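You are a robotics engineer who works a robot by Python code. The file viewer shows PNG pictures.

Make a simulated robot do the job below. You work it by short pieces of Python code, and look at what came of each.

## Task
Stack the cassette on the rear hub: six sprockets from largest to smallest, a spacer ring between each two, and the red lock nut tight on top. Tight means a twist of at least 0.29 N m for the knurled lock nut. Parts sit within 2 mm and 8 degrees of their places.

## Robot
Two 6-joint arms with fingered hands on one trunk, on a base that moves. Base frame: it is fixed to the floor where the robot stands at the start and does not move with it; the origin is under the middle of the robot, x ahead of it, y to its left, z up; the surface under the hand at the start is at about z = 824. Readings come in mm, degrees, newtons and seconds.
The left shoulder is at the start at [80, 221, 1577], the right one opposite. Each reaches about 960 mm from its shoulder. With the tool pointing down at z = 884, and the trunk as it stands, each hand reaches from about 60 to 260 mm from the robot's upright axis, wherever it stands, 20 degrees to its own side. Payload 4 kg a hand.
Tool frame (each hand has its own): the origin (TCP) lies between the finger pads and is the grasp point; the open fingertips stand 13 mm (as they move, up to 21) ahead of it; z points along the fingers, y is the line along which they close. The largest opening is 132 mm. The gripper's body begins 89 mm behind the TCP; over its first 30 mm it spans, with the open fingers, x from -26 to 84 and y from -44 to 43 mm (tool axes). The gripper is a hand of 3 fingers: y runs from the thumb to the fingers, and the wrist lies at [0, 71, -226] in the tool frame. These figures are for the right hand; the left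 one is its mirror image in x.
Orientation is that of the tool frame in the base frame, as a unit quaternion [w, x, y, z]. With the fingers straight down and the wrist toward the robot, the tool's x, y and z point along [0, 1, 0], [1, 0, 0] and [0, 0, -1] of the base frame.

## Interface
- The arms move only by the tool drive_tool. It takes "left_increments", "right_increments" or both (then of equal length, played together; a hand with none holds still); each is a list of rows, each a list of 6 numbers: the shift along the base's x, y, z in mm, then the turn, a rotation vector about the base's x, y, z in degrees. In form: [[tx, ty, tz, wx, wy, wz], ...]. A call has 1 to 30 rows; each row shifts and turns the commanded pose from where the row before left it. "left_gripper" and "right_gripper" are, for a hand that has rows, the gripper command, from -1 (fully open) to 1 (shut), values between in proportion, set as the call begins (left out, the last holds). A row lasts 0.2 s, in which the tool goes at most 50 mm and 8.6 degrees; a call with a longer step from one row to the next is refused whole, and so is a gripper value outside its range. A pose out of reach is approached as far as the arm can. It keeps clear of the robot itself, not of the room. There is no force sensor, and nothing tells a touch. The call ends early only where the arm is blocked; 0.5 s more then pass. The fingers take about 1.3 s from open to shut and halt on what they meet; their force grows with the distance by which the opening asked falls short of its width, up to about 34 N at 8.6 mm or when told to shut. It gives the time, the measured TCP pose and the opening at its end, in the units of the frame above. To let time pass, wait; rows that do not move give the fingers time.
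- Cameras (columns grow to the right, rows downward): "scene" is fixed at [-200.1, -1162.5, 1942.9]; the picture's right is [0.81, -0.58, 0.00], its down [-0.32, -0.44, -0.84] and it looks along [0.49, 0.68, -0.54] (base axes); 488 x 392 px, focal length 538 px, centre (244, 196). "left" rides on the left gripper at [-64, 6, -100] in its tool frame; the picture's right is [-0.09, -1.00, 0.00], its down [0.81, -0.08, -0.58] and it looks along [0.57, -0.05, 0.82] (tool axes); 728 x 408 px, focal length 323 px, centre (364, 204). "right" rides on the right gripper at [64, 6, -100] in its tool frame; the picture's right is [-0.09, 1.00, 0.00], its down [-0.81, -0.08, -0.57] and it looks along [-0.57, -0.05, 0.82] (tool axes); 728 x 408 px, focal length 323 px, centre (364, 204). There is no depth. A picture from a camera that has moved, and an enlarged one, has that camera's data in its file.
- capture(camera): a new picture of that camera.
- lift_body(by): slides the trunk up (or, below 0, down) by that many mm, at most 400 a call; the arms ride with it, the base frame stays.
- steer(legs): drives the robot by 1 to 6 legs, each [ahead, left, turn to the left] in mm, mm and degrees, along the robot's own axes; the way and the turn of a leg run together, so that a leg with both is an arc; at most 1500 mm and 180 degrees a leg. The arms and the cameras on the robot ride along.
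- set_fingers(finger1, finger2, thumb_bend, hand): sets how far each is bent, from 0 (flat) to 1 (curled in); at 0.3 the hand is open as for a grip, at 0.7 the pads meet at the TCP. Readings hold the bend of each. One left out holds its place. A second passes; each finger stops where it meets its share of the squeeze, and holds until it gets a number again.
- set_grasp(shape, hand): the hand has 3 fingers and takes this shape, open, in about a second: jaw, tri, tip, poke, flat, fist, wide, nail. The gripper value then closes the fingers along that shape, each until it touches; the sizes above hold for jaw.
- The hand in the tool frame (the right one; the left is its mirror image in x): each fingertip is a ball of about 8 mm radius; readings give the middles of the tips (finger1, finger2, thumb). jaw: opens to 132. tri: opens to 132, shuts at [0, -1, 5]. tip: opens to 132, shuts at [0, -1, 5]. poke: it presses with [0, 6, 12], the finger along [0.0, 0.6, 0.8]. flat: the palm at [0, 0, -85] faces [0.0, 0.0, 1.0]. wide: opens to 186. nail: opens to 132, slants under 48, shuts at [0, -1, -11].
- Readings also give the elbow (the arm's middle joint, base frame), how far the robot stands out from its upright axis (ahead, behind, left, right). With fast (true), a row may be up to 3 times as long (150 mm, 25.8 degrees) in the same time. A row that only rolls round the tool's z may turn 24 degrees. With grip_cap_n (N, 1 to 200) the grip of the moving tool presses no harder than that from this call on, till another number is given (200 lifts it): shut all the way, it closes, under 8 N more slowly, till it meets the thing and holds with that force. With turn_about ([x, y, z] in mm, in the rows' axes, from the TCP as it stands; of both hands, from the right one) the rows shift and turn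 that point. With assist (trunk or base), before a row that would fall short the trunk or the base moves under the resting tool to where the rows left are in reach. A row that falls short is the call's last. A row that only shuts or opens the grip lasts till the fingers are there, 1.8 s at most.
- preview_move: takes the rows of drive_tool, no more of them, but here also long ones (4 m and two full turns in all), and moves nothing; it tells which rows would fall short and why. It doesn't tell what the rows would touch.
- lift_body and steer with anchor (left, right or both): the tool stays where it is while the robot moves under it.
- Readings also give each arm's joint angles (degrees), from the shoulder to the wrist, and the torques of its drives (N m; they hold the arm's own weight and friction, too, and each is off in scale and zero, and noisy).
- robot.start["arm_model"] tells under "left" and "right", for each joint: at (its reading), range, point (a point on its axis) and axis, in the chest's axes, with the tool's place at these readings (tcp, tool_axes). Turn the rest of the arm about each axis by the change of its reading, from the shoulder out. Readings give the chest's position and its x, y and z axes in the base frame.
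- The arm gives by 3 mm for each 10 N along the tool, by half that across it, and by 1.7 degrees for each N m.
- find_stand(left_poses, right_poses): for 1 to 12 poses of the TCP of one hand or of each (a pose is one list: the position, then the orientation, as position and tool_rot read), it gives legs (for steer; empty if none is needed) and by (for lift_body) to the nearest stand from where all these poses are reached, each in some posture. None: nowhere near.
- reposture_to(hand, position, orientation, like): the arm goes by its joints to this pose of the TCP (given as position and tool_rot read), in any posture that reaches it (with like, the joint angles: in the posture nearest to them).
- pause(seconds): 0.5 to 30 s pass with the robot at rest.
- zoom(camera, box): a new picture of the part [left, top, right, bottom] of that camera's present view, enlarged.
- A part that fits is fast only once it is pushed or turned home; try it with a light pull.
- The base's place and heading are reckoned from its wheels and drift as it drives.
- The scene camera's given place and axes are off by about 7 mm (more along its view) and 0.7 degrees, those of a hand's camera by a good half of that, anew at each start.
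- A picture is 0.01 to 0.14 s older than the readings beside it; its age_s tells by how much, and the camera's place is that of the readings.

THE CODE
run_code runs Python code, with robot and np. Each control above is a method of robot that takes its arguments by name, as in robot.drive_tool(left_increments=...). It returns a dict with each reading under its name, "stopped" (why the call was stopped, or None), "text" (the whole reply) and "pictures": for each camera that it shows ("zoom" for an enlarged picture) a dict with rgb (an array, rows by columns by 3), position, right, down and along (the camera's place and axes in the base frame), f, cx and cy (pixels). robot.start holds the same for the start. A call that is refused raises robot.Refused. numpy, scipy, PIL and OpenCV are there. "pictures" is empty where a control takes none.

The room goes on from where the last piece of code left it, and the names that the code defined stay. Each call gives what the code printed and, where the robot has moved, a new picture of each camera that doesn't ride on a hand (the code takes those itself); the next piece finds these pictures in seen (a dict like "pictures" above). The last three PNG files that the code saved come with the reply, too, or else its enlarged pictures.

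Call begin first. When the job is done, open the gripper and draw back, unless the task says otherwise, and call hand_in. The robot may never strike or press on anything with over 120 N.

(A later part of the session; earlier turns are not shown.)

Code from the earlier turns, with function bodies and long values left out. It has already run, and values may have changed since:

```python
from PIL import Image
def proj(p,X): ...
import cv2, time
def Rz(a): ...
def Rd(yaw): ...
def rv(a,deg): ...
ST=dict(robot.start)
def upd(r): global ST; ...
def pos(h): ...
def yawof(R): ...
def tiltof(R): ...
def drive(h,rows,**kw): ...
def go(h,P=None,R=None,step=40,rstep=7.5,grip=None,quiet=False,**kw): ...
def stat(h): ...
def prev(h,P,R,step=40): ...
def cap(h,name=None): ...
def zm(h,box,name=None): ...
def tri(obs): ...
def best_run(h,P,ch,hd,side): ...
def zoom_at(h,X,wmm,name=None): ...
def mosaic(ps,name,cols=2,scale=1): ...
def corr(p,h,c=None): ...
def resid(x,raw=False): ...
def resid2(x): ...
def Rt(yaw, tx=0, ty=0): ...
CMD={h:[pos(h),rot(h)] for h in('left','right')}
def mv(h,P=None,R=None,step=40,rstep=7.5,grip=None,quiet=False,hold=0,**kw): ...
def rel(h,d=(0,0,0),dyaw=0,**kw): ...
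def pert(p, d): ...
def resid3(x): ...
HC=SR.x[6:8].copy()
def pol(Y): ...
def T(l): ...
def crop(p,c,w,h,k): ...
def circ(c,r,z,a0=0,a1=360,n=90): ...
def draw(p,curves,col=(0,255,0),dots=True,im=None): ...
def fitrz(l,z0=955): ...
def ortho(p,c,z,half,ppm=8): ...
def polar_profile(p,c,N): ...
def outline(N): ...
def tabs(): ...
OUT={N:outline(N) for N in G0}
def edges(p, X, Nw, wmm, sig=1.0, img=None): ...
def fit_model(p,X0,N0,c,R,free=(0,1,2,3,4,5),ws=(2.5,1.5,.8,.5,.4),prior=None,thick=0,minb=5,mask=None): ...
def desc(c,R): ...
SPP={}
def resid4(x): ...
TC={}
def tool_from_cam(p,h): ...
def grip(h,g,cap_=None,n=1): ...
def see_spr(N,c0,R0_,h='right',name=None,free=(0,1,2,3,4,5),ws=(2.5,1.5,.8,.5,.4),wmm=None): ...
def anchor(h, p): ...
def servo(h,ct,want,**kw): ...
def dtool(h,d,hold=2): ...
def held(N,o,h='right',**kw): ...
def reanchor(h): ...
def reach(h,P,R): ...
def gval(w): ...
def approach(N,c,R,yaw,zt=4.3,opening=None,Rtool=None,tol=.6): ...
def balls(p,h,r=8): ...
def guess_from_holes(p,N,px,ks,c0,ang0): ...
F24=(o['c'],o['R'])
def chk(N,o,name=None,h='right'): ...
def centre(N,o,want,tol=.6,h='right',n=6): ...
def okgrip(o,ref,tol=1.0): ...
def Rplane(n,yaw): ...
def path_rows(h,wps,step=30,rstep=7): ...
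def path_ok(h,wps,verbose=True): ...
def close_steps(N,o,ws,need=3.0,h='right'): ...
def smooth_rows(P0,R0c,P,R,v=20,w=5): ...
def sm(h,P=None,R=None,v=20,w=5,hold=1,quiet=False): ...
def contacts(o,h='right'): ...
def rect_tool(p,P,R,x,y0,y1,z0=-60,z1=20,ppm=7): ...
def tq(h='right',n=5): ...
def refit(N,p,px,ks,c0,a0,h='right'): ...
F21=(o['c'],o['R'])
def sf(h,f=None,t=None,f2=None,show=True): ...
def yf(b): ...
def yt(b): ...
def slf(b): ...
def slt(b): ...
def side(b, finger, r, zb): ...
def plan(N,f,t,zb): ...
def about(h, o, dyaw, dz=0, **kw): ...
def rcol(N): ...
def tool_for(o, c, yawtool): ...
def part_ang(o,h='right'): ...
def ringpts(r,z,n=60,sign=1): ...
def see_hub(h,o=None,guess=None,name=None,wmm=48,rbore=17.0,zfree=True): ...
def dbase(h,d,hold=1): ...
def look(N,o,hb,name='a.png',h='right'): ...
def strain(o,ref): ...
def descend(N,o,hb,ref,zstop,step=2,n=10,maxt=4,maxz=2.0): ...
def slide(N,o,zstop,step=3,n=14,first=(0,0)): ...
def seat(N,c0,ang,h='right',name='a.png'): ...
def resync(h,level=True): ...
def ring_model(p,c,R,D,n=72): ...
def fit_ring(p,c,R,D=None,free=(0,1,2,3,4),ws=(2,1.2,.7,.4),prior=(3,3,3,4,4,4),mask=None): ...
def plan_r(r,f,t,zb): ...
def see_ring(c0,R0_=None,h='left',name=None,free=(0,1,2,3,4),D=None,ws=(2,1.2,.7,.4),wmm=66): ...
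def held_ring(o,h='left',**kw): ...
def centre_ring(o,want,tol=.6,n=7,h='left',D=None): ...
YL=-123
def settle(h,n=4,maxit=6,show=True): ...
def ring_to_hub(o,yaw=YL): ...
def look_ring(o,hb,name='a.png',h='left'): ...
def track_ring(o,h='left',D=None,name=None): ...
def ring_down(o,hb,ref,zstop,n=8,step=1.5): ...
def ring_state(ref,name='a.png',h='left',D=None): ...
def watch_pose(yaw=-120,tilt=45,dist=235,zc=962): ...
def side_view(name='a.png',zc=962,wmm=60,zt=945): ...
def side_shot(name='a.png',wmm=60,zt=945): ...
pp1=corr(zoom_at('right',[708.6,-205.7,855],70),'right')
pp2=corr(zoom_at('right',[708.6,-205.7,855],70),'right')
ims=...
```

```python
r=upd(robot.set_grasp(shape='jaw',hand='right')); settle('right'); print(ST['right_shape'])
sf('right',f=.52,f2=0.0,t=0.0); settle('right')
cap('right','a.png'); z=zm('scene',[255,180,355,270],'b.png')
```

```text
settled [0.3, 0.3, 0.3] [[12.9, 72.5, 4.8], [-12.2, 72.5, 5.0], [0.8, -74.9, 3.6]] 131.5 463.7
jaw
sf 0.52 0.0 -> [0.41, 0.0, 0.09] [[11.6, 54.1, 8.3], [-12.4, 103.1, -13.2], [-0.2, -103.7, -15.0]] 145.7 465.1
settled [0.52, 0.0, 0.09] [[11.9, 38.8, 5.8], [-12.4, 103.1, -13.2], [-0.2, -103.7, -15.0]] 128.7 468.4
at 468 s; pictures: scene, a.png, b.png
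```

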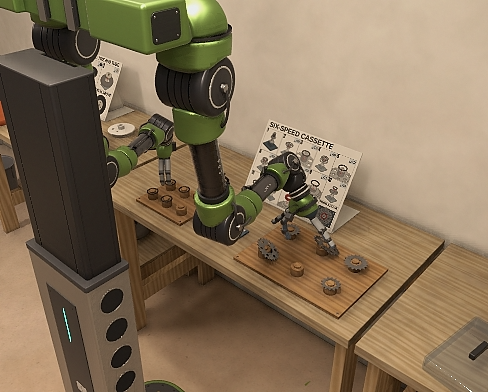

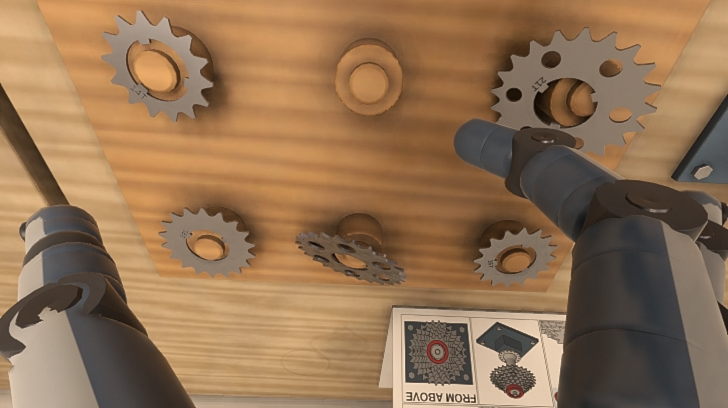

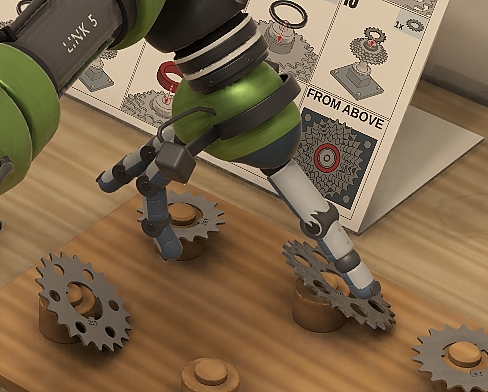

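```python
sf('right',f=0.0,t=.46); settle('right')
TIP=np.array([0,-48.9,4.0]); print(ST['right_fingertips'])
PEG={24:np.array([846.1,-177.0]),21:np.array([681.4,-74.2])}
c,R=F24; n=R[:,2]; sdir=np.r_[n[:2]/np.linalg.norm(n[:2]),0]; print(c,n,sdir,np.degrees(np.arctan2(sdir[1],sdir[0])))
Rg=Rd(158); tipw=np.r_[PEG[24],915]+sdir*8.5
reanchor('right')
wps=[(np.r_[(tipw-Rg@TIP)[:2],960],Rg),(tipw-Rg@TIP,Rg)]
path_ok('right',wps+[(tipw-Rg@TIP-[0,0,40],Rg)])
for P_,R_ in wps: mv('right',P_,R_,step=25,hold=1)
o=see_spr(24,c,R,name='a.png',ws=(4,2.5,1.5,.8,.5))
```

```text
sf 0.0 0.46 -> [0.31, 0.0, 0.31] [[11.7, 72.7, 0.9], [-12.4, 103.1, -13.2], [0.0, -77.1, 3.4]] 135.1 469.8
settled [0.0, 0.0, 0.46] [[12.5, 104.1, -14.4], [-12.4, 103.1, -13.2], [0.4, -48.6, 3.4]] 139.9 474.6
[[12.5, 104.1, -14.4], [-12.4, 103.1, -13.2], [0.4, -48.6, 3.4]]
[ 859.59 -183.26  861.14] [ 0.5  -0.19  0.85] [ 0.93 -0.36  0.  ] -21.18714676498826
worst margin 25.1 [-11.   7.   0.  86. -40. -90. -95.]
right t 476.6 cmd [ 808.69 -161.75  960.  ] yaw 158.0 err [ 0.11 -1.95 -2.7 ] [ 0.06 -0.09 -0.17] open 139.9 q [  -9.   13.    0.   78.  -30.  -62. -130.]
right t 477.5 cmd [ 808.69 -161.75  919.  ] yaw 158.0 err [-1.19 -1.55 -0.5 ] [ 0.06 -0.1  -0.02] open 139.9 q [  -9.   14.    0.   70.  -32.  -56. -125.]
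24 c [ 858.11 -184.32  861.57] ang 226.3 tilt [ 28.5 -10.9] {'n': 175, 'inl': 0.99, 'med': 0.037} | in tool [ -1.12 -54.    56.88] n [-0.01 -0.53 -0.84]
at 478 s; pictures: scene, a.png
```

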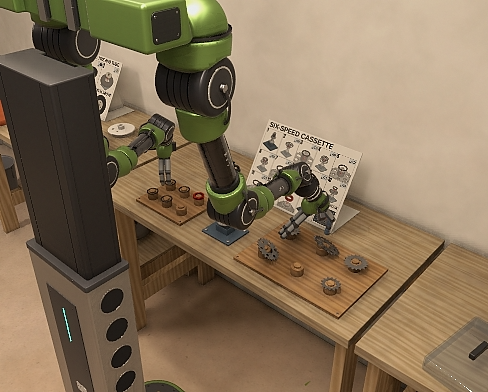

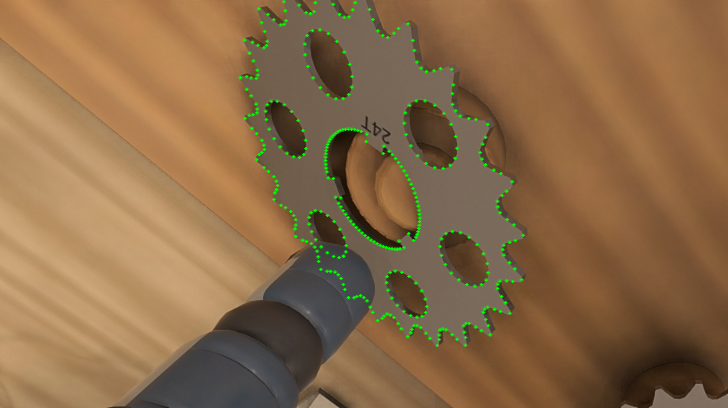

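```python
def track_spr(N,o,name='a.png',h='right'):
    p=corr(zoom_at(h,o['c'],N*4.1+20),h); best=None
    ax=np.cross([0,0,1],o['R'][:,2]); sd=np.r_[o['R'][:2,2],0]
    if np.linalg.norm(ax)<.02: ax=np.array([1.,0,0]); sd=np.array([0,-1.,0])
    sd=sd/np.linalg.norm(sd); t0=np.degrees(np.arccos(min(1,o['R'][2,2])))
    for dt,ds,dz in [(0,0,0),(-4,-2,1),(-8,-3,2),(-14,-3,3),(-20,-4,3),(-t0,-4,3),(-t0,-4,-2),(-t0,-8,-2),(-t0,-4,6),(-t0,-10,0)]:
        c,R,inf=fit_model(p,*OUT[N][:2],o['c']+sd*ds+[0,0,dz],rv(ax,max(dt,-t0))@o['R'],ws=(4,2.5,1.5,.8,.5),thick=2)
        if best is None or inf['inl']*inf['n']>best[2]['inl']*best[2]['n']: best=(c,R,inf)
        if inf['inl']>.8: break
    c,R,inf=best; Pt,Rt_=tool_from_cam(p,h); ct=Rt_.T@(c-Pt)
    print(N,desc(c,R),inf,'| in tool',ct.round(1),'off peg',(c[:2]-PEG[N]).round(1),'thumb',ST[h+'_fingertips'][2])
    Image.fromarray(draw(p,[c+OUT[N][0]@R.T])).save(name)
    return dict(p=p,c=c,R=R,ct=ct,Rt=Rt_.T@R,inf=inf)
dtool('right',(o['ct']-[0.4,-54.7,26])/2,hold=0); dtool('right',(o['ct']-[0.4,-54.7,26])/2); o=see_spr(24,o['c'],o['R'])
o=centre(24,o,[0.4,-54.7,19.2],tol=.6,n=5)
for k in range(3):
    dbase('right',-sdir*3); o=track_spr(24,o)
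    if o['inf']['inl']<.6: break
```

```text
24 c [ 859.3  -182.2   862.29] ang 226.2 tilt [ 28.3 -10.9] {'n': 183, 'inl': 0.96, 'med': 0.037} | in tool [  0.55 -54.48  26.89] n [-0.01 -0.53 -0.84]
24 c [ 859.28 -182.21  862.33] ang 226.2 tilt [ 28.4 -10.9] {'n': 181, 'inl': 0.96, 'med': 0.037} | in tool [  0.56 -54.46  26.85] n [-0.01 -0.53 -0.84]
24 c [ 858.85 -183.7   861.74] ang 226.3 tilt [ 28.6 -10.9] {'n': 182, 'inl': 0.95, 'med': 0.047} | in tool [  0.88 -54.04  20.45] n [-0.01 -0.53 -0.84]
24 c [ 859.45 -182.89  862.32] ang 226.1 tilt [ 28.4 -11. ] {'n': 182, 'inl': 0.96, 'med': 0.037} | in tool [  0.87 -54.89  18.6 ] n [-0.01 -0.53 -0.84]
24 c [ 859.49 -182.92  862.27] ang 226.1 tilt [ 28.4 -11. ] {'n': 181, 'inl': 0.95, 'med': 0.04} | in tool [  0.79 -54.88  18.66] n [-0.01 -0.53 -0.84]
24 c [ 860.17 -182.62  862.41] ang 226.3 tilt [ 28.4 -10.9] {'n': 183, 'inl': 0.89, 'med': 0.045} | in tool [  1.4 -56.9  18.3] off peg [14.1 -5.6] thumb [0.4, -48.6, 3.4]
24 c [ 857.84 -181.19  862.48] ang 226.3 tilt [28.8 -9.7] {'n': 173, 'inl': 0.92, 'med': 0.046} | in tool [  1.3 -58.   18.8] off peg [11.7 -4.2] thumb [-0.3, -50.1, 3.8]
24 c [ 858.52 -182.52  862.52] ang 225.2 tilt [26.3 -9. ] {'n': 169, 'inl': 0.95, 'med': 0.046} | in tool [  0.8 -60.4  18.2] off peg [12.4 -5.5] thumb [-0.3, -47.9, 2.9]
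at 484 s; pictures: scene, a.png
```

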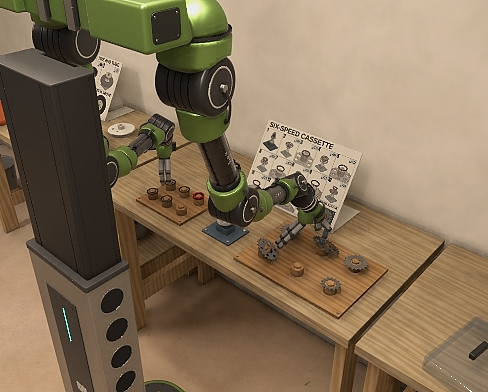

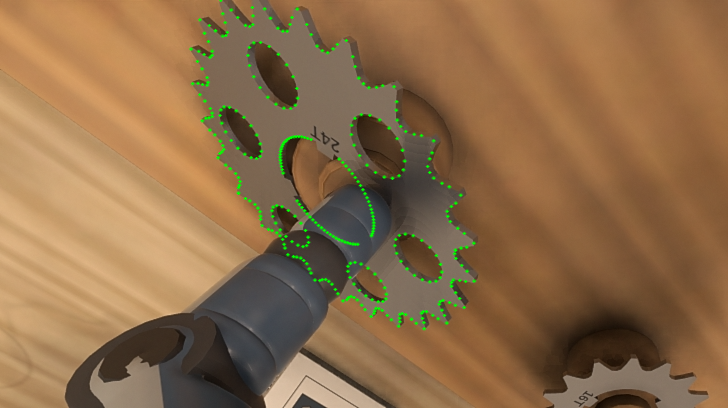

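```python
for k in range(3):
    dbase('right',-sdir*3); o=track_spr(24,o); print('    ',ST['right_joint torques'])
    if o['inf']['inl']<.6 or np.degrees(np.arccos(o['R'][2,2]))<3: break
z=zm('scene',[285,215,365,279],'b.png')
```

```text
24 c [ 857.26 -181.7   861.68] ang 225.5 tilt [27.  -9.1] {'n': 169, 'inl': 0.92, 'med': 0.042} | in tool [  1.  -63.4  18.5] off peg [11.2 -4.7] thumb [-0.9, -51.4, 2.3]
     [0.25, 12.21, -0.18, 3.16, 0.17, 0.06, 0.36]
24 c [ 857.38 -182.04  863.72] ang 225.3 tilt [26.4 -8.9] {'n': 164, 'inl': 0.95, 'med': 0.034} | in tool [  0.9 -66.9  18.5] off peg [11.3 -5. ] thumb [-0.8, -53.3, 3.1]
     [-0.11, 12.07, 0.04, 2.64, 0.19, 0.19, 0.37]
24 c [ 857.92 -181.91  863.  ] ang 225.1 tilt [25.7 -8.7] {'n': 172, 'inl': 0.92, 'med': 0.048} | in tool [  1.1 -68.5  18.3] off peg [11.8 -4.9] thumb [0.0, -54.6, 3.3]
     [-1.17, 11.02, -0.04, 2.25, 0.36, -0.07, 0.47]
at 487 s; pictures: scene, a.png, b.png
```

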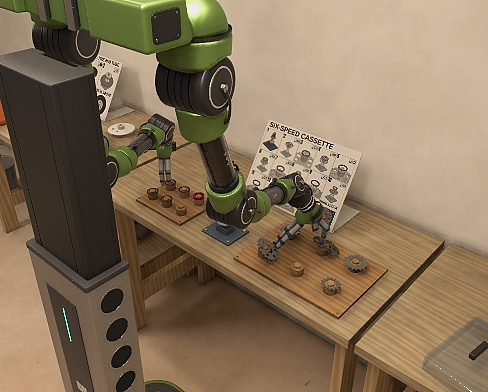

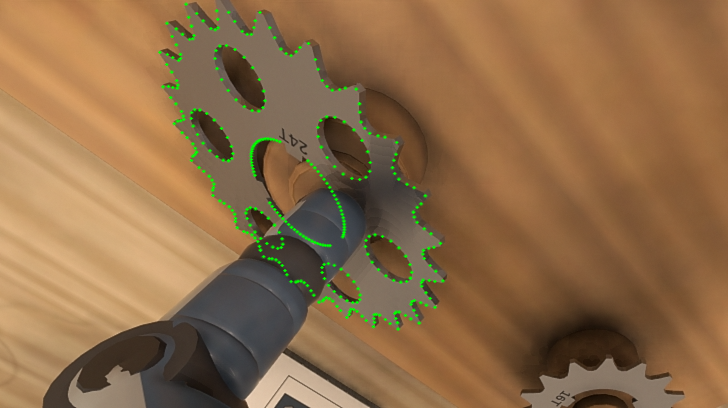

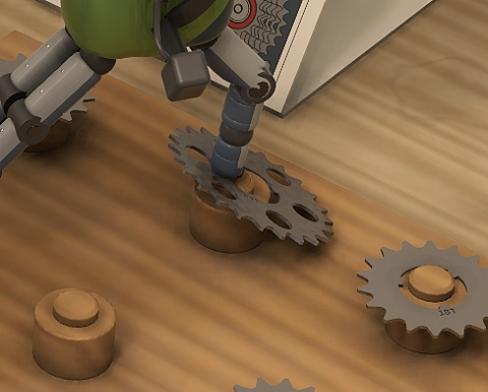

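```python
dbase('right',sdir*4+[0,0,1]); dbase('right',sdir*4+[0,0,2]); dbase('right',[0,0,8]); o=track_spr(24,o)
reanchor('right'); rel('right',[0,0,35],step=12)
drive('right',[[0.]*6],grip_cap_n=200)
sf('right',.47,.46); settle('right'); drive('right',[[0.]*6],grip_cap_n=5)
o=track_spr(24,o)
```

```text
24 c [ 857.55 -181.77  861.78] ang 225.8 tilt [28.7 -9.6] {'n': 181, 'inl': 0.94, 'med': 0.038} | in tool [ -0.4 -62.2  28.7] off peg [11.5 -4.8] thumb [-0.1, -52.1, 2.9]
right t 489.8 cmd [ 799.59 -159.01  925.47] yaw 158.0 err [0.01 0.01 1.83] [ 0.16 -0.03 -0.02] open 142.7 q [ -10.   13.    0.   73.  -31.  -58. -126.]
sf 0.47 0.46 -> [0.4, 0.4, 0.46] [[12.0, 57.3, 6.8], [-11.9, 57.1, 7.0], [0.5, -48.3, 3.3]] 91.6 491.4
settled [0.47, 0.47, 0.46] [[12.1, 46.2, 5.7], [-11.2, 46.1, 4.9], [0.5, -48.3, 3.3]] 80.5 493.3
24 c [ 856.76 -182.    860.74] ang 225.8 tilt [28.7 -9.6] {'n': 180, 'inl': 0.99, 'med': 0.032} | in tool [  0.6 -61.   65.4] off peg [10.7 -5. ] thumb [0.5, -48.3, 3.3]
at 494 s; pictures: scene, a.png
```

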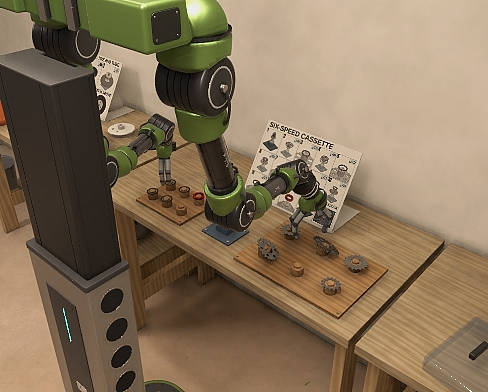

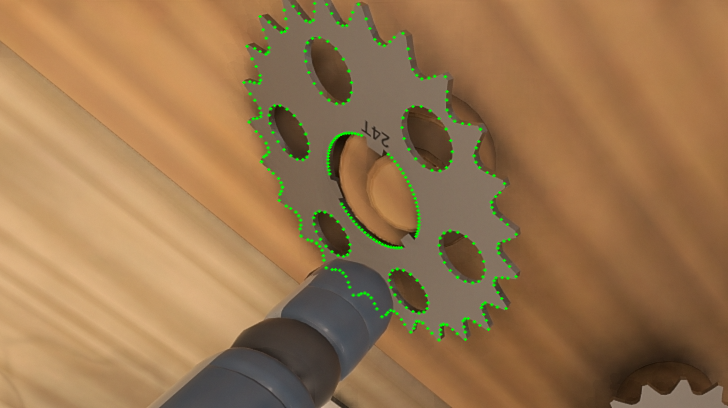

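```python
def trunk(by):
    r=upd(robot.lift_body(by=float(by)))
    for h in('left','right'): CMD[h][0]=CMD[h][0]+[0,0,by]
    print('chest',ST['chest position'],'err',pos('left')-CMD['left'][0],pos('right')-CMD['right'][0])
rel('right',[0,0,70],quiet=True); rel('left',[0,0,50],quiet=True); trunk(-60)
c=o['c']; sdir=np.array([np.cos(np.radians(-22)),np.sin(np.radians(-22)),0])
Rg=Rt(158,-8,0); FM=np.array([0,46.1,5.3]); print(Rg)
Pf=np.r_[PEG[24],900]-sdir*18-Rg@FM
wps=[(Pf+[0,0,30],Rg),(Pf,Rg)]
path_ok('right',wps+[(Pf-[0,0,24],Rg),(Pf-[0,0,24]-sdir*16,Rg)])
for P_,R_ in wps: mv('right',P_,R_,step=20,hold=2)
o=track_spr(24,o)
def tips_world(o,h='right'):
    Pt,Rt_=tool_from_cam(o['p'],h); return [Pt+Rt_@np.array(t) for t in ST[h+'_fingertips']]
def report(o,N):
    side_=np.cross([0,0,1],sdir)
    print('    plate s %.1f lat %.1f z %.1f tilt %.1f |'%((o['c'][:2]-PEG[N])@sdir[:2],(o['c'][:2]-PEG[N])@side_[:2],o['c'][2],np.degrees(np.arccos(o['R'][2,2]))),' '.join('(s %.1f lat %.1f z %.1f)'%((t[:2]-PEG[N])@sdir[:2],(t[:2]-PEG[N])@side_[:2],t[2]) for t in tips_world(o)))
report(o,24); contacts(o)
```

```text
chest [188.0, -103.3, 1517.2] err [0.7 1.  0.5] [-0.59  0.01  2.63]
[[-0.37 -0.92 -0.13]
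 [-0.93  0.37  0.05]
 [ 0.    0.14 -0.99]]
worst margin 32.6 [  -2.   27.    0.   63.  -20.  -65. -139.]
right t 498.4 cmd [ 872.42 -187.63  928.83] yaw 158.0 err [-0.82 -1.07  0.87] [ 0.33 -0.05 -0.01] open 80.5 q [  -2.   26.    0.   65.  -20.  -65. -140.]
right t 499.3 cmd [ 872.42 -187.63  898.83] yaw 158.0 err [-2.02  0.13  1.37] [ 0.33 -0.05 -0.01] open 80.5 q [  -2.   26.    0.   59.  -20.  -60. -138.]
24 c [ 857.45 -180.91  861.98] ang 225.7 tilt [28.4 -9.6] {'n': 208, 'inl': 1.0, 'med': 0.039} | in tool [ 0.  10.6 40.1] off peg [11.4 -3.9] thumb [0.5, -48.3, 3.3]
    plate s 12.0 lat 0.6 z 862.0 tilt 31.5 | (s -18.5 lat -11.6 z 900.9) (s -18.3 lat 11.7 z 901.8) (s 75.4 lat -0.1 z 890.2)
   tip r 48.1 ang -48.0 height 16.9
   tip r 47.8 ang -76.1 height 18.5
   tip r 39.4 ang 112.9 height 57.1
at 499 s; pictures: scene, a.png
```

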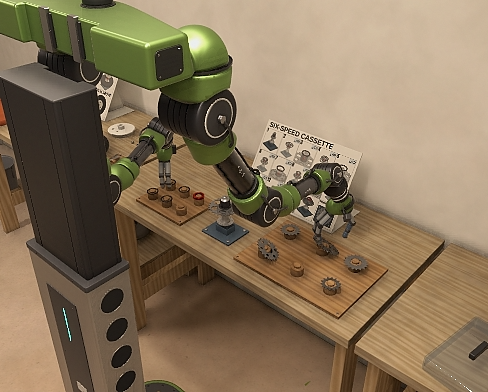

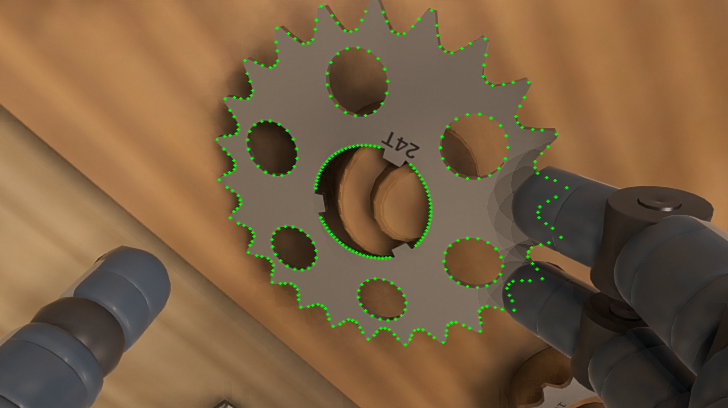

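```python
dbase('right',[0,0,-9]); o=track_spr(24,o); report(o,24)
for k in range(7):
    zf=np.mean([t[2] for t in tips_world(o)[:2]]); tl=np.degrees(np.arccos(o['R'][2,2]))
    if tl<3 or zf<876 or o['inf']['inl']<.6: break
    dbase('right',[0,0,-min(3,max(1,tl*.35))]); o=track_spr(24,o); report(o,24)
z=zm('scene',[285,215,365,279],'b.png')
```

```text
24 c [ 857.65 -182.59  862.17] ang 225.6 tilt [28.3 -9.6] {'n': 202, 'inl': 0.99, 'med': 0.039} | in tool [-0.1 11.4 30.4] off peg [11.6 -5.6] thumb [0.5, -48.3, 3.3]
    plate s 12.8 lat -0.9 z 862.2 tilt 31.4 | (s -18.2 lat -13.2 z 891.4) (s -18.0 lat 10.1 z 892.3) (s 75.7 lat -1.5 z 880.6)
24 c [ 858.05 -181.47  862.34] ang 224.3 tilt [25.2 -9.6] {'n': 207, 'inl': 1.0, 'med': 0.032} | in tool [-0.3 12.3 27.1] off peg [12.  -4.5] thumb [0.5, -48.3, 3.3]
    plate s 12.8 lat 0.3 z 862.3 tilt 28.1 | (s -17.8 lat -12.1 z 888.3) (s -17.5 lat 11.2 z 889.2) (s 76.1 lat -0.6 z 877.2)
24 c [ 856.18 -182.31  864.85] ang 222.7 tilt [20.6 -7.9] {'n': 209, 'inl': 1.0, 'med': 0.036} | in tool [-0.1 12.2 23.2] off peg [10.1 -5.3] thumb [0.5, -48.3, 3.3]
    plate s 11.3 lat -1.1 z 864.8 tilt 22.7 | (s -19.9 lat -13.4 z 886.9) (s -19.6 lat 9.9 z 887.8) (s 74.1 lat -1.9 z 876.1)
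24 c [ 857.54 -182.24  865.69] ang 220.9 tilt [14.8 -6.1] {'n': 215, 'inl': 0.99, 'med': 0.046} | in tool [ 1.2 12.7 18.7] off peg [11.4 -5.2] thumb [0.5, -48.3, 3.3]
    plate s 12.6 lat -0.6 z 865.7 tilt 16.3 | (s -18.8 lat -11.6 z 883.2) (s -17.7 lat 11.7 z 883.7) (s 75.1 lat 0.2 z 872.4)
24 c [ 856.06 -182.74  867.55] ang 221.0 tilt [ 8.7 -3.6] {'n': 208, 'inl': 0.98, 'med': 0.042} | in tool [-0.  13.2 14.1] off peg [10.  -5.7] thumb [0.5, -48.3, 3.3]
    plate s 11.4 lat -1.6 z 867.5 tilt 9.4 | (s -20.1 lat -13.7 z 880.5) (s -20.9 lat 10.4 z 881.2) (s 73.8 lat -2.1 z 869.6)
24 c [ 857.3  -182.09  870.01] ang 220.5 tilt [ 1.7 -1. ] {'n': 201, 'inl': 0.97, 'med': 0.032} | in tool [-0.  13.6  9.4] off peg [11.2 -5.1] thumb [0.5, -48.3, 3.3]
    plate s 12.3 lat -0.5 z 870.0 tilt 2.0 | (s -19.5 lat -12.6 z 878.2) (s -20.2 lat 11.5 z 879.0) (s 74.5 lat -1.2 z 867.4)
at 503 s; pictures: scene, a.png, b.png
```

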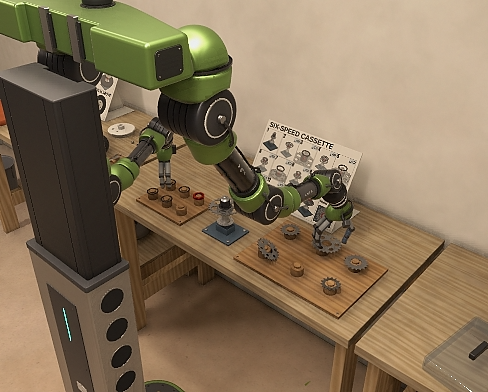

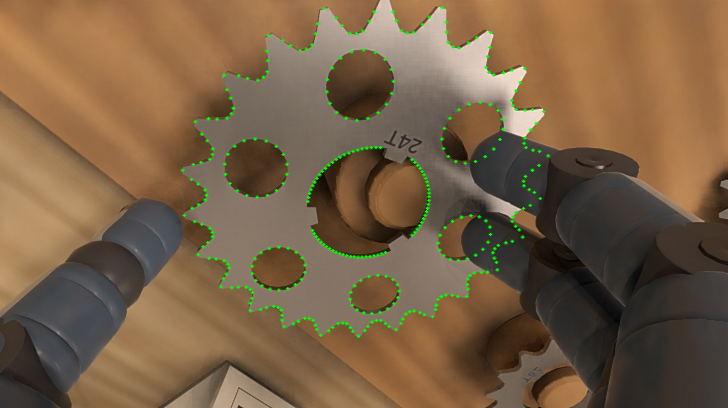

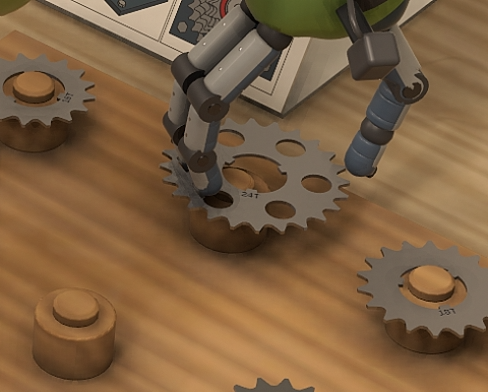

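```python
def push_on(N,o,n=8):
    side_=np.cross([0,0,1],sdir)
    for k in range(n):
        s_=(o['c'][:2]-PEG[N])@sdir[:2]; tl=np.degrees(np.arcsin(o['R'][:,2]@sdir))
        if o['c'][2]<864.5 and abs(tl)<3 or o['inf']['inl']<.6 or s_<-.5: break
        dz=-np.clip(tl*.3,-1,1) if o['c'][2]>867.5 else 0
        lat=-o['ct'][0]*0
        dbase('right',-sdir*3+[0,0,dz]); o=track_spr(N,o); report(o,N)
    return o
o=push_on(24,o)
z=zm('scene',[285,215,365,279],'b.png')
```

```text
24 c [ 856.89 -182.52  870.91] ang 220.1 tilt [-2.1 -0.3] {'n': 198, 'inl': 0.97, 'med': 0.041} | in tool [-0.1 12.2  6.5] off peg [10.8 -5.5] thumb [0.5, -48.3, 3.3]
    plate s 12.1 lat -1.1 z 870.9 tilt 2.1 | (s -21.5 lat -13.2 z 876.5) (s -22.3 lat 10.9 z 877.2) (s 72.4 lat -1.7 z 865.4)
24 c [ 854.44 -183.14  870.53] ang 220.1 tilt [-1.6 -0.1] {'n': 196, 'inl': 0.99, 'med': 0.034} | in tool [ 0.  10.3  6.5] off peg [ 8.3 -6.1] thumb [0.5, -48.3, 3.3]
    plate s 10.0 lat -2.6 z 870.5 tilt 1.6 | (s -25.4 lat -14.6 z 876.4) (s -26.2 lat 9.5 z 877.1) (s 68.5 lat -3.1 z 865.4)
24 c [ 849.22 -179.75  862.71] ang 221.8 tilt [-0.2 -0.2] {'n': 205, 'inl': 0.98, 'med': 0.038} | in tool [ 0.4 12.5 15.4] off peg [ 3.1 -2.8] thumb [-0.2, -48.3, 5.6]
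    plate s 3.9 lat -1.4 z 862.7 tilt 0.3 | (s -28.1 lat -13.1 z 877.0) (s -28.9 lat 11.0 z 877.7) (s 65.5 lat -0.9 z 863.9)
at 505 s; pictures: scene, a.png, b.png
```

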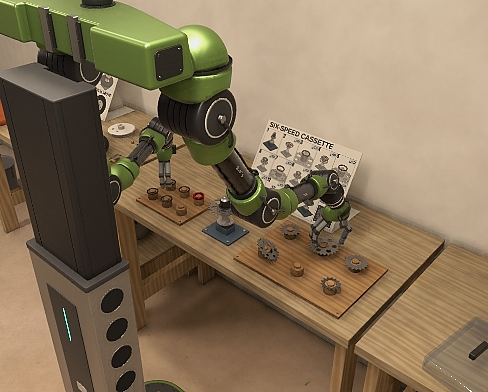

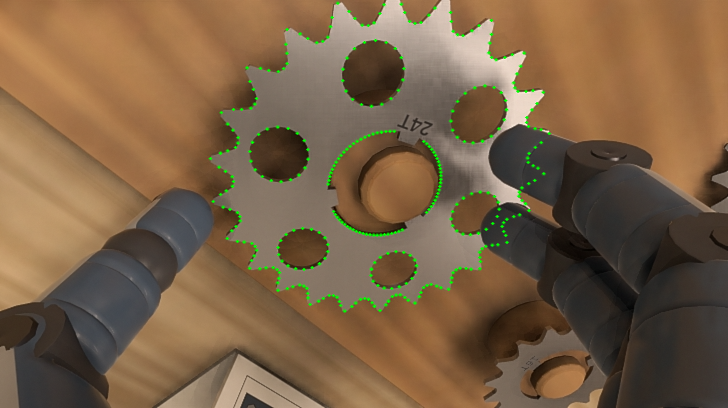

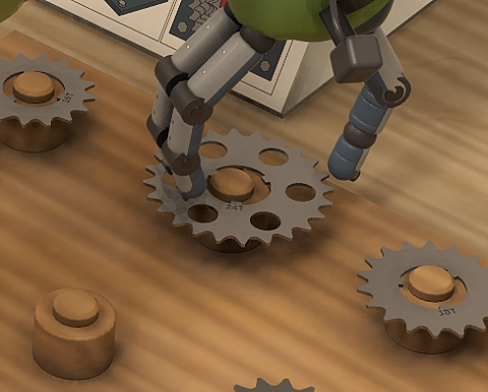

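```python
SPP[24]=np.r_[o['c'][:2],862,221.8]
dbase('right',sdir*3+[0,0,3]); reanchor('right'); rel('right',[0,0,60],step=15,quiet=True)
sf('right',.51,.50); settle('right')
c,R=F21; sdir=np.array([np.cos(np.radians(-48)),np.sin(np.radians(-48)),0])
Rg=Rt(132,-9,0); FM=np.array([0,39,5.3])
Pf=np.r_[PEG[21],902]-sdir*12-Rg@FM
wps=[(Pf+[0,0,35],Rg),(Pf,Rg)]
path_ok('right',wps+[(Pf-[0,0,24],Rg),(Pf-[0,0,24]-sdir*16,Rg)])
for P_,R_ in wps: mv('right',P_,R_,step=25,hold=2)
o=track_spr(21,dict(c=c,R=R)); report(o,21); contacts(o)
```

```text
sf 0.51 0.5 -> [0.51, 0.51, 0.49] [[12.6, 38.7, 4.7], [-11.7, 39.9, 5.1], [0.3, -43.2, 3.8]] 67.8 508.3
settled [0.51, 0.51, 0.49] [[12.6, 38.7, 4.7], [-11.7, 39.9, 5.1], [0.3, -43.2, 3.8]] 67.7 510.1
worst margin 22.0 [ -21.    8.    0.   91.  -31.  -93. -103.]
right t 512.3 cmd [699.7  -94.52 936.13] yaw 132.0 err [-0.2   2.82  0.27] [ 0.18 -0.55 -0.19] open 67.7 q [ -21.    8.    0.   92.  -31.  -93. -102.]
right t 513.2 cmd [699.7  -94.52 901.13] yaw 132.0 err [-2.3   0.02  0.47] [ 0.06 -0.23 -0.06] open 67.7 q [ -21.    8.    0.   86.  -31.  -88. -100.]
21 c [689.65 -83.26 860.24] ang 251.8 tilt [ 22.6 -25.2] {'n': 188, 'inl': 0.87, 'med': 0.052} | in tool [-2.1  7.  43.5] off peg [ 8.2 -9.1] thumb [0.3, -43.2, 3.8]
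    plate s 12.3 lat 0.1 z 860.2 tilt 36.2 | (s -13.1 lat -14.8 z 903.5) (s -14.3 lat 9.5 z 903.4) (s 68.0 lat -2.7 z 891.7)
   tip r 48.3 ang -107.6 height 19.9
   tip r 47.8 ang -136.8 height 19.1
   tip r 26.5 ang 48.8 height 58.3
at 513 s; pictures: scene, a.png
```

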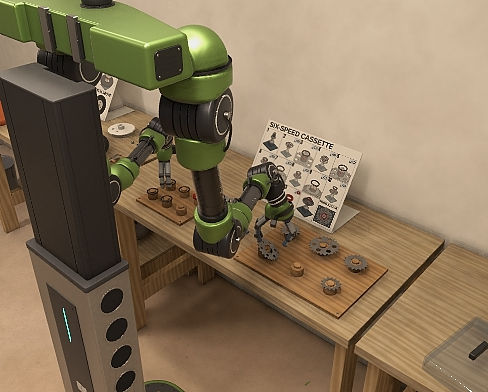

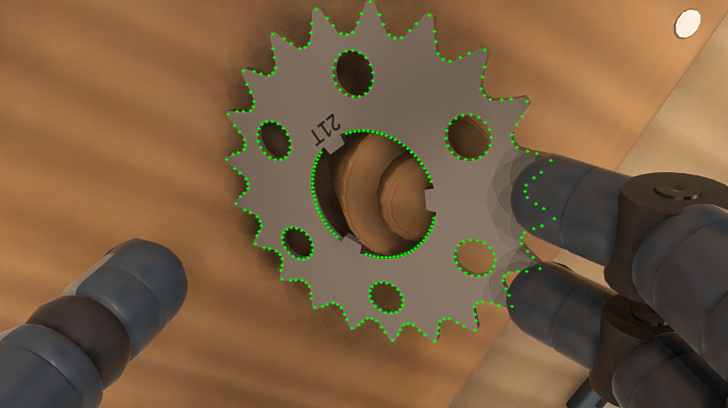

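```python
side_=np.cross([0,0,1],sdir)
dbase('right',side_*2.6+sdir*2+[0,0,-6]); dbase('right',[0,0,-6]); o=track_spr(21,o); report(o,21)
for k in range(9):
    zf=np.mean([t[2] for t in tips_world(o)[:2]]); tl=np.degrees(np.arccos(o['R'][2,2]))
    if tl<3 or zf<875.5 or o['inf']['inl']<.6: break
    dbase('right',[0,0,-min(2.5,max(1,tl*.25))]); o=track_spr(21,o); report(o,21)
z=zm('scene',[225,218,305,282],'b.png')
```

```text
21 c [689.11 -85.21 860.68] ang 251.9 tilt [ 22.1 -24.9] {'n': 180, 'inl': 0.89, 'med': 0.06} | in tool [ 2.1 11.1 30.1] off peg [  7.7 -11. ] thumb [0.3, -43.2, 3.8]
    plate s 13.3 lat -1.6 z 860.7 tilt 35.6 | (s -10.0 lat -12.2 z 890.0) (s -11.2 lat 12.1 z 889.9) (s 71.1 lat 0.0 z 878.3)
21 c [690.55 -85.37 861.14] ang 252.9 tilt [ 19.7 -22.4] {'n': 179, 'inl': 0.94, 'med': 0.059} | in tool [ 2.3 11.4 27.4] off peg [  9.2 -11.2] thumb [0.3, -43.2, 3.8]
    plate s 14.4 lat -0.7 z 861.1 tilt 31.4 | (s -9.0 lat -11.0 z 887.8) (s -10.2 lat 13.3 z 887.7) (s 72.1 lat 1.1 z 875.9)
21 c [690.62 -84.56 863.06] ang 254.6 tilt [ 15.8 -18.6] {'n': 185, 'inl': 0.93, 'med': 0.068} | in tool [ 2.5 11.9 23.5] off peg [  9.2 -10.4] thumb [0.3, -43.2, 3.8]
    plate s 13.9 lat -0.1 z 863.1 tilt 25.2 | (s -9.8 lat -10.2 z 885.8) (s -10.9 lat 14.1 z 885.7) (s 71.3 lat 1.9 z 874.0)
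21 c [691.06 -84.06 863.58] ang 256.3 tilt [ 10.1 -11.8] {'n': 190, 'inl': 0.89, 'med': 0.063} | in tool [ 2.5 12.3 18.7] off peg [ 9.7 -9.9] thumb [0.3, -43.2, 3.8]
    plate s 13.8 lat 0.6 z 863.6 tilt 15.8 | (s -11.1 lat -9.2 z 881.3) (s -10.9 lat 15.9 z 882.1) (s 70.9 lat 2.6 z 869.8)
21 c [691.36 -84.96 867.79] ang 257.3 tilt [ 4.4 -5.1] {'n': 189, 'inl': 0.85, 'med': 0.069} | in tool [ 2.3 12.5 13.9] off peg [ 10.  -10.8] thumb [0.3, -43.2, 3.8]
    plate s 14.7 lat 0.2 z 867.8 tilt 6.8 | (s -12.7 lat -9.2 z 880.5) (s -11.0 lat 14.1 z 881.5) (s 71.3 lat 2.0 z 869.2)
21 c [689.87 -84.04 869.5 ] ang 257.3 tilt [ 1.5 -2.3] {'n': 187, 'inl': 0.85, 'med': 0.061} | in tool [ 2.4 12.8 11.6] off peg [ 8.5 -9.8] thumb [0.3, -43.2, 3.8]
    plate s 13.0 lat -0.3 z 869.5 tilt 2.7 | (s -12.5 lat -10.7 z 879.9) (s -12.8 lat 13.7 z 880.9) (s 69.5 lat 1.6 z 868.6)
at 519 s; pictures: scene, a.png, b.png
```

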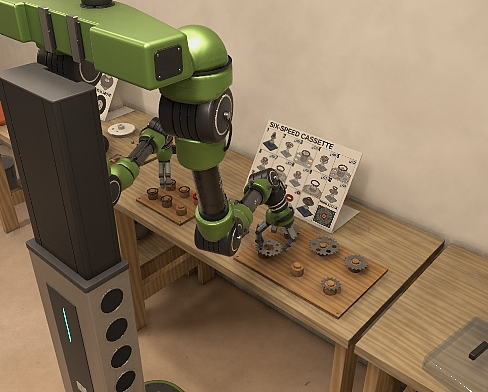

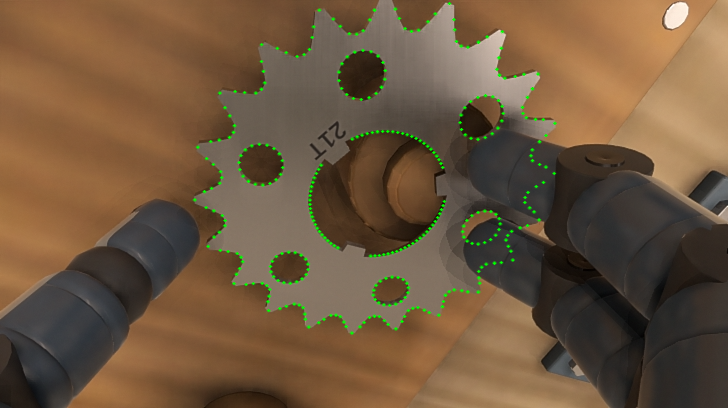

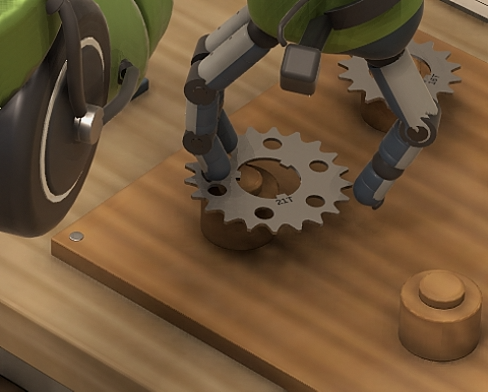

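```python
dbase('right',-side_*1.8-sdir*2+[0,0,-.5]); o=track_spr(21,o); report(o,21)
o=push_on(21,o)
z=zm('scene',[225,218,305,282],'b.png')
```

```text
21 c [692.61 -85.42 870.46] ang 257.6 tilt [-0.3  0.4] {'n': 186, 'inl': 0.83, 'med': 0.054} | in tool [ 0.9 11.   9.4] off peg [ 11.2 -11.2] thumb [0.3, -43.2, 3.8]
    plate s 15.8 lat 0.8 z 870.5 tilt 0.5 | (s -12.5 lat -9.9 z 879.2) (s -11.7 lat 13.3 z 878.8) (s 70.3 lat 1.3 z 867.6)
21 c [688.97 -82.72 870.14] ang 258.3 tilt [-0.6 -0. ] {'n': 184, 'inl': 0.85, 'med': 0.064} | in tool [ 0.7 12.4  9.5] off peg [ 7.6 -8.5] thumb [-0.5, -41.8, 4.3]
    plate s 11.4 lat -0.1 z 870.1 tilt 0.6 | (s -14.1 lat -11.4 z 879.0) (s -15.2 lat 12.5 z 878.5) (s 65.7 lat 1.1 z 866.9)
21 c [687.37 -80.44 868.6 ] ang 258.7 tilt [-0.3 -0.5] {'n': 186, 'inl': 0.86, 'med': 0.065} | in tool [ 1.2 11.8  9.6] off peg [ 6.  -6.2] thumb [-0.5, -41.8, 4.3]
    plate s 8.6 lat 0.3 z 868.6 tilt 0.6 | (s -17.2 lat -10.6 z 877.5) (s -18.6 lat 13.2 z 877.0) (s 62.4 lat 1.8 z 865.6)
21 c [685.04 -78.4  869.15] ang 260.3 tilt [ 1.3 -2.5] {'n': 188, 'inl': 0.83, 'med': 0.065} | in tool [ 1.  10.8 11.2] off peg [ 3.6 -4.2] thumb [-0.5, -41.8, 4.3]
    plate s 5.6 lat -0.1 z 869.2 tilt 2.8 | (s -22.5 lat -11.2 z 879.6) (s -21.3 lat 12.5 z 880.0) (s 58.5 lat 1.3 z 867.7)
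21 c [681.44 -75.7  862.04] ang 261.0 tilt [-0.3 -0. ] {'n': 183, 'inl': 0.83, 'med': 0.055} | in tool [ 1.1 12.3 16. ] off peg [ 0.  -1.5] thumb [-0.5, -41.8, 4.3]
    plate s 1.1 lat -1.0 z 862.0 tilt 0.3 | (s -25.1 lat -11.5 z 875.6) (s -23.5 lat 11.8 z 877.3) (s 56.3 lat 0.4 z 865.3)
at 524 s; pictures: scene, a.png, b.png
```

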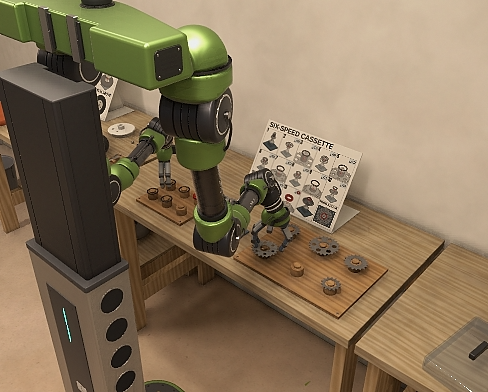

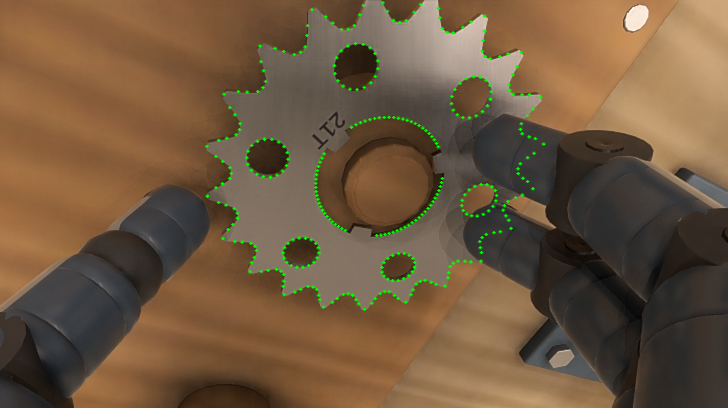

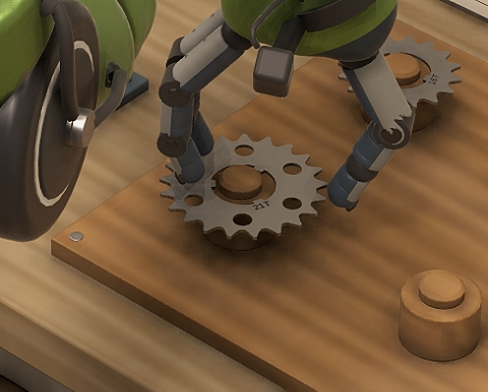

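```python
SPP[21]=np.r_[o['c'][:2],862,261.0]
dbase('right',sdir*3+[0,0,3]); reanchor('right'); rel('right',[0,0,60],step=15,quiet=True)
for N,f,t in [(24,.36,.45),(24,.37,.45),(24,.37,.46),(24,.38,.46),(24,.38,.47),(21,.40,.50),(21,.40,.51),(21,.41,.51),(21,.41,.52)]:
    print(N,f,t,'slants',round(slf(f)),round(slt(t)),[np.round(plan(N,f,t,zb),1).tolist() for zb in (5.5,2,0,-2,-5,-8)])
def goto_spr(N,yaw,f,t,yc,ztop=-7):
    sf('right',f,t,show=False); c=SPP[N]; Rg=Rd(yaw); reanchor('right')
    P1=c[:3]-Rg@[0,yc,32]
    wps=[(np.r_[P1[:2],max(935,min(CMD['right'][0][2],960))],Rg),(P1,Rg)]
    assert path_ok('right',wps+[(c[:3]-Rg@[0,yc,ztop],Rg)])>2.5
    for P_,R_ in wps: mv('right',P_,R_,step=30,hold=1,quiet=True)
    settle('right',n=2)
    o=see_spr(N,c[:3],Rz(c[3]),ws=(4,2.5,1.5,.8,.5))
    dtool('right',o['ct']-[0,yc,16]); o=centre(N,o,[0,yc,ztop],tol=.6,n=8)
    return o
o=goto_spr(24,165,.32,.41,7.7)
```

```text
24 0.36 0.45 slants 8 8 [[8.2, 1.6], [8.3, 2.2], [8.3, 2.8], [8.3, 3.4], [8.3, 4.2], [8.3, 5.1]]
24 0.37 0.45 slants 11 8 [[7.4, -0.1], [7.5, 0.6], [7.6, 1.2], [7.6, 1.9], [7.7, 2.9], [7.7, 3.9]]
24 0.37 0.46 slants 11 9 [[8.2, -1.7], [8.3, -1.0], [8.3, -0.3], [8.4, 0.4], [8.4, 1.4], [8.4, 2.5]]
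24 0.38 0.46 slants 13 9 [[7.3, -3.4], [7.5, -2.7], [7.6, -1.9], [7.6, -1.1], [7.7, 0.1], [7.8, 1.3]]
24 0.38 0.47 slants 13 11 [[8.1, -5.0], [8.3, -4.3], [8.3, -3.4], [8.4, -2.6], [8.4, -1.4], [8.5, -0.1]]
21 0.4 0.5 slants 17 15 [[9.0, -1.1], [9.2, -0.2], [9.2, 0.9], [9.3, 2.1], [9.3, 3.8], [9.4, 5.5]]
21 0.4 0.51 slants 17 16 [[9.8, -2.7], [10.0, -1.8], [10.0, -0.7], [10.1, 0.5], [10.1, 2.3], [10.1, 4.1]]
21 0.41 0.51 slants 19 16 [[8.9, -4.4], [9.2, -3.5], [9.3, -2.2], [9.3, -1.0], [9.4, 0.9], [9.5, 2.8]]
21 0.41 0.52 slants 19 17 [[9.8, -6.0], [10.0, -5.1], [10.1, -3.8], [10.1, -2.5], [10.1, -0.5], [10.2, 1.4]]
worst margin 25.5 [ -19.    9.    0.   90.  -31.  -89. -108.]
settled [0.32, 0.41, 0.41] [[12.2, 71.6, 6.2], [-12.5, 55.8, 5.2], [0.2, -57.1, 4.6]] 112.7 533.2
24 c [ 849.5  -180.1   863.75] ang 221.8 tilt [-0.1 -0.2] {'n': 226, 'inl': 0.99, 'med': 0.039} | in tool [ 1.15  6.84 30.76] n [-0.  0. -1.]
24 c [ 849.45 -178.43  862.93] ang 221.9 tilt [-0.  -0.2] {'n': 227, 'inl': 0.98, 'med': 0.039} | in tool [-0.86  9.43 16.58] n [-0.  0. -1.]
24 c [ 849.17 -178.56  862.92] ang 222.4 tilt [-0.  -0.1] {'n': 225, 'inl': 0.99, 'med': 0.04} | in tool [-1.05  7.64 -8.35] n [-0.  0. -1.]
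24 c [ 849.29 -180.04  863.42] ang 222.3 tilt [-0.1 -0.1] {'n': 221, 'inl': 0.99, 'med': 0.04} | in tool [ 0.67  8.13 -8.11] n [-0.  0. -1.]
24 c [ 849.21 -179.17  863.66] ang 222.3 tilt [-0.  -0.1] {'n': 226, 'inl': 0.99, 'med': 0.04} | in tool [-0.02  7.35 -6.74] n [-0.  0. -1.]
at 538 s; pictures: scene, 1429_zoom.png, 1432_zoom.png, 1435_zoom.png
```

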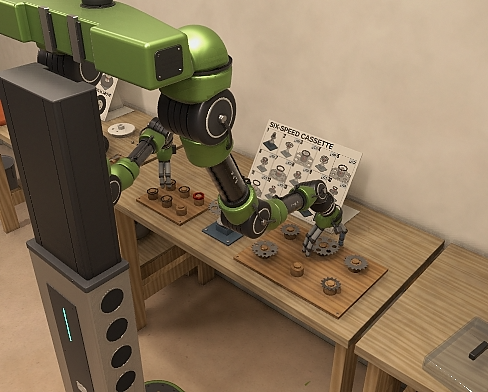

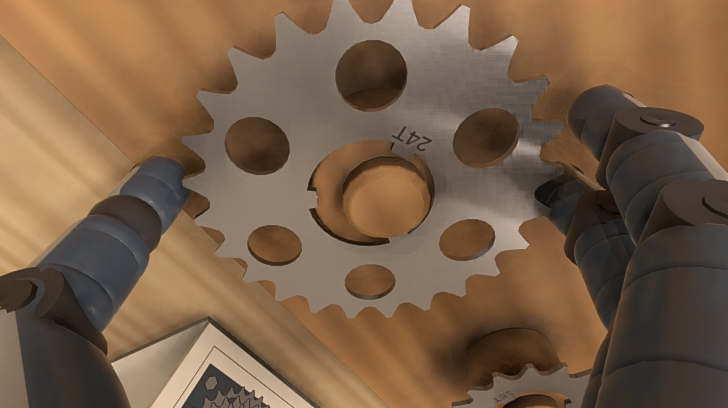

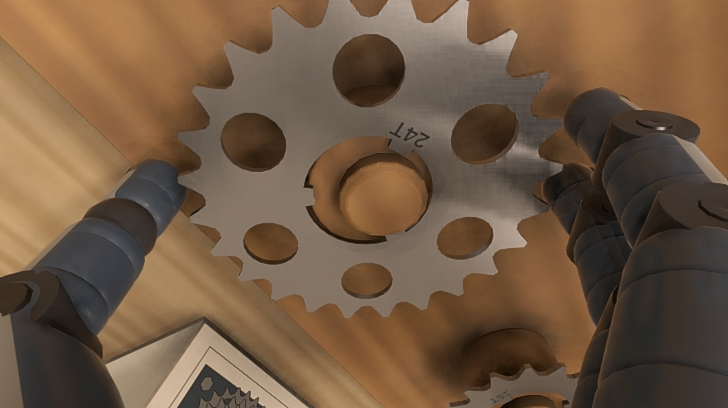

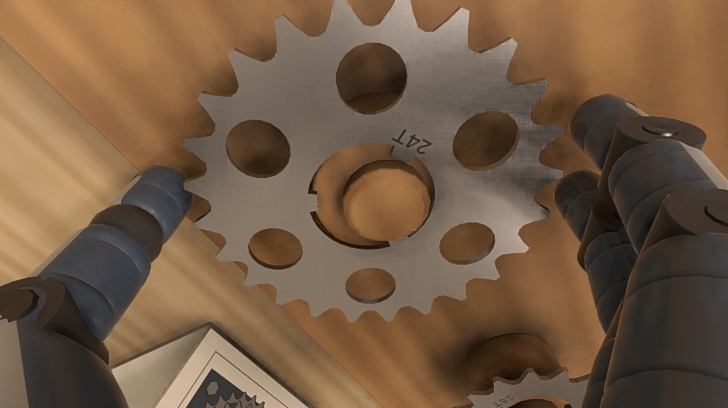

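```python
def setf(h,f,t,cap_=5,maxit=12,show=True):
    drive(h,[[0.]*6],grip_cap_n=cap_); sf(h,f,t,show=False); last=None; still=0
    for i in range(maxit):
        drive(h,[[0.]*6]*3); tips=np.array(ST[h+'_fingertips']); b=np.array(ST[h+'_bend'])
        still=still+1 if (last is not None and np.abs(tips-last).max()<.05) else 0; last=tips
        if still>=2 or (still>=1 and np.abs(b-[f,f,t]).max()<.011): break
    if show: print('fingers',ST[h+'_bend'],ST[h+'_fingertips'],ST[h+'_opening'],'t',ST['t'])
setf('right',.35,.43); o=held(24,o)
setf('right',.38,.46); o=held(24,o,name='a.png'); contacts(o)
def lift_test(N,o,n=5,zmax=0.5):
    for k in range(n):
        dtool('right',[0,0,-1.5],hold=1); o=chk(N,o,'a.png')
        if o['inf']['inl']<.6 or np.abs(o['Rt'][:2,2]).max()>.09 or o['ct'][2]>zmax: print('STOP'); break
    contacts(o); return o
o=lift_test(24,o)
```

```text
fingers [0.35, 0.35, 0.43] [[11.5, 65.9, 4.7], [-11.8, 66.2, 5.3], [-0.7, -54.1, 3.8]] 105.9 t 540.7
24 c [ 849.16 -179.23  863.67] ang 222.3 tilt [-0.  -0.1] {'n': 226, 'inl': 1.0, 'med': 0.038} | in tool [-0.13  7.28 -6.89] n [-0.  0. -1.]
fingers [0.38, 0.38, 0.45] [[11.4, 61.0, 4.8], [-12.0, 61.0, 5.8], [0.1, -47.8, 5.2]] 95.1 t 543.8
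24 c [ 847.14 -178.74  863.67] ang 221.8 tilt [-0.1 -0.1] {'n': 222, 'inl': 0.98, 'med': 0.047} | in tool [ 0.04  9.31 -6.88] n [-0.  0. -1.]
   tip r 52.9 ang -44.6 height -11.6
   tip r 53.1 ang -70.1 height -12.6
   tip r 57.1 ang 123.0 height -12.2
24 c [ 847.14 -180.16  865.26] ang 221.6 tilt [0.3 1.1] {'n': 221, 'inl': 0.99, 'med': 0.042} | in tool [ 0.22  9.24 -6.39] n [-0.02  0.   -1.  ]
      open 95.1 [[11.4, 61.0, 4.8], [-12.0, 61.0, 5.8], [0.1, -47.8, 5.2]] t 544.6
24 c [ 847.76 -179.4   867.68] ang 221.7 tilt [0.4 1.1] {'n': 222, 'inl': 0.99, 'med': 0.035} | in tool [ 0.21  9.26 -6.37] n [-0.03  0.   -1.  ]
      open 95.1 [[11.4, 61.0, 4.8], [-12.0, 61.0, 5.8], [0.1, -47.8, 5.2]] t 545.1
24 c [ 847.35 -178.59  868.37] ang 221.7 tilt [0.4 1.1] {'n': 222, 'inl': 0.99, 'med': 0.037} | in tool [ 0.23  9.24 -6.4 ] n [-0.03 -0.   -1.  ]
      open 95.1 [[11.4, 61.0, 4.8], [-12.0, 61.0, 5.8], [0.1, -47.8, 5.2]] t 545.8
24 c [ 847.5  -179.07  869.97] ang 221.7 tilt [0.3 1.1] {'n': 223, 'inl': 0.99, 'med': 0.033} | in tool [ 0.21  9.25 -6.36] n [-0.02  0.   -1.  ]
      open 95.1 [[11.4, 61.0, 4.8], [-12.0, 61.0, 5.8], [0.1, -47.8, 5.2]] t 546.4
24 c [ 847.31 -179.    870.69] ang 221.7 tilt [0.4 1.1] {'n': 223, 'inl': 0.98, 'med': 0.038} | in tool [ 0.22  9.25 -6.38] n [-0.02 -0.   -1.  ]
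      open 95.1 [[11.4, 61.0, 4.8], [-12.0, 61.0, 5.8], [0.1, -47.8, 5.2]] t 547.1
   tip r 52.9 ang -45.0 height -11.4
   tip r 53.2 ang -70.4 height -11.9
   tip r 57.0 ang 123.5 height -11.6
at 547 s; pictures: scene, a.png
```

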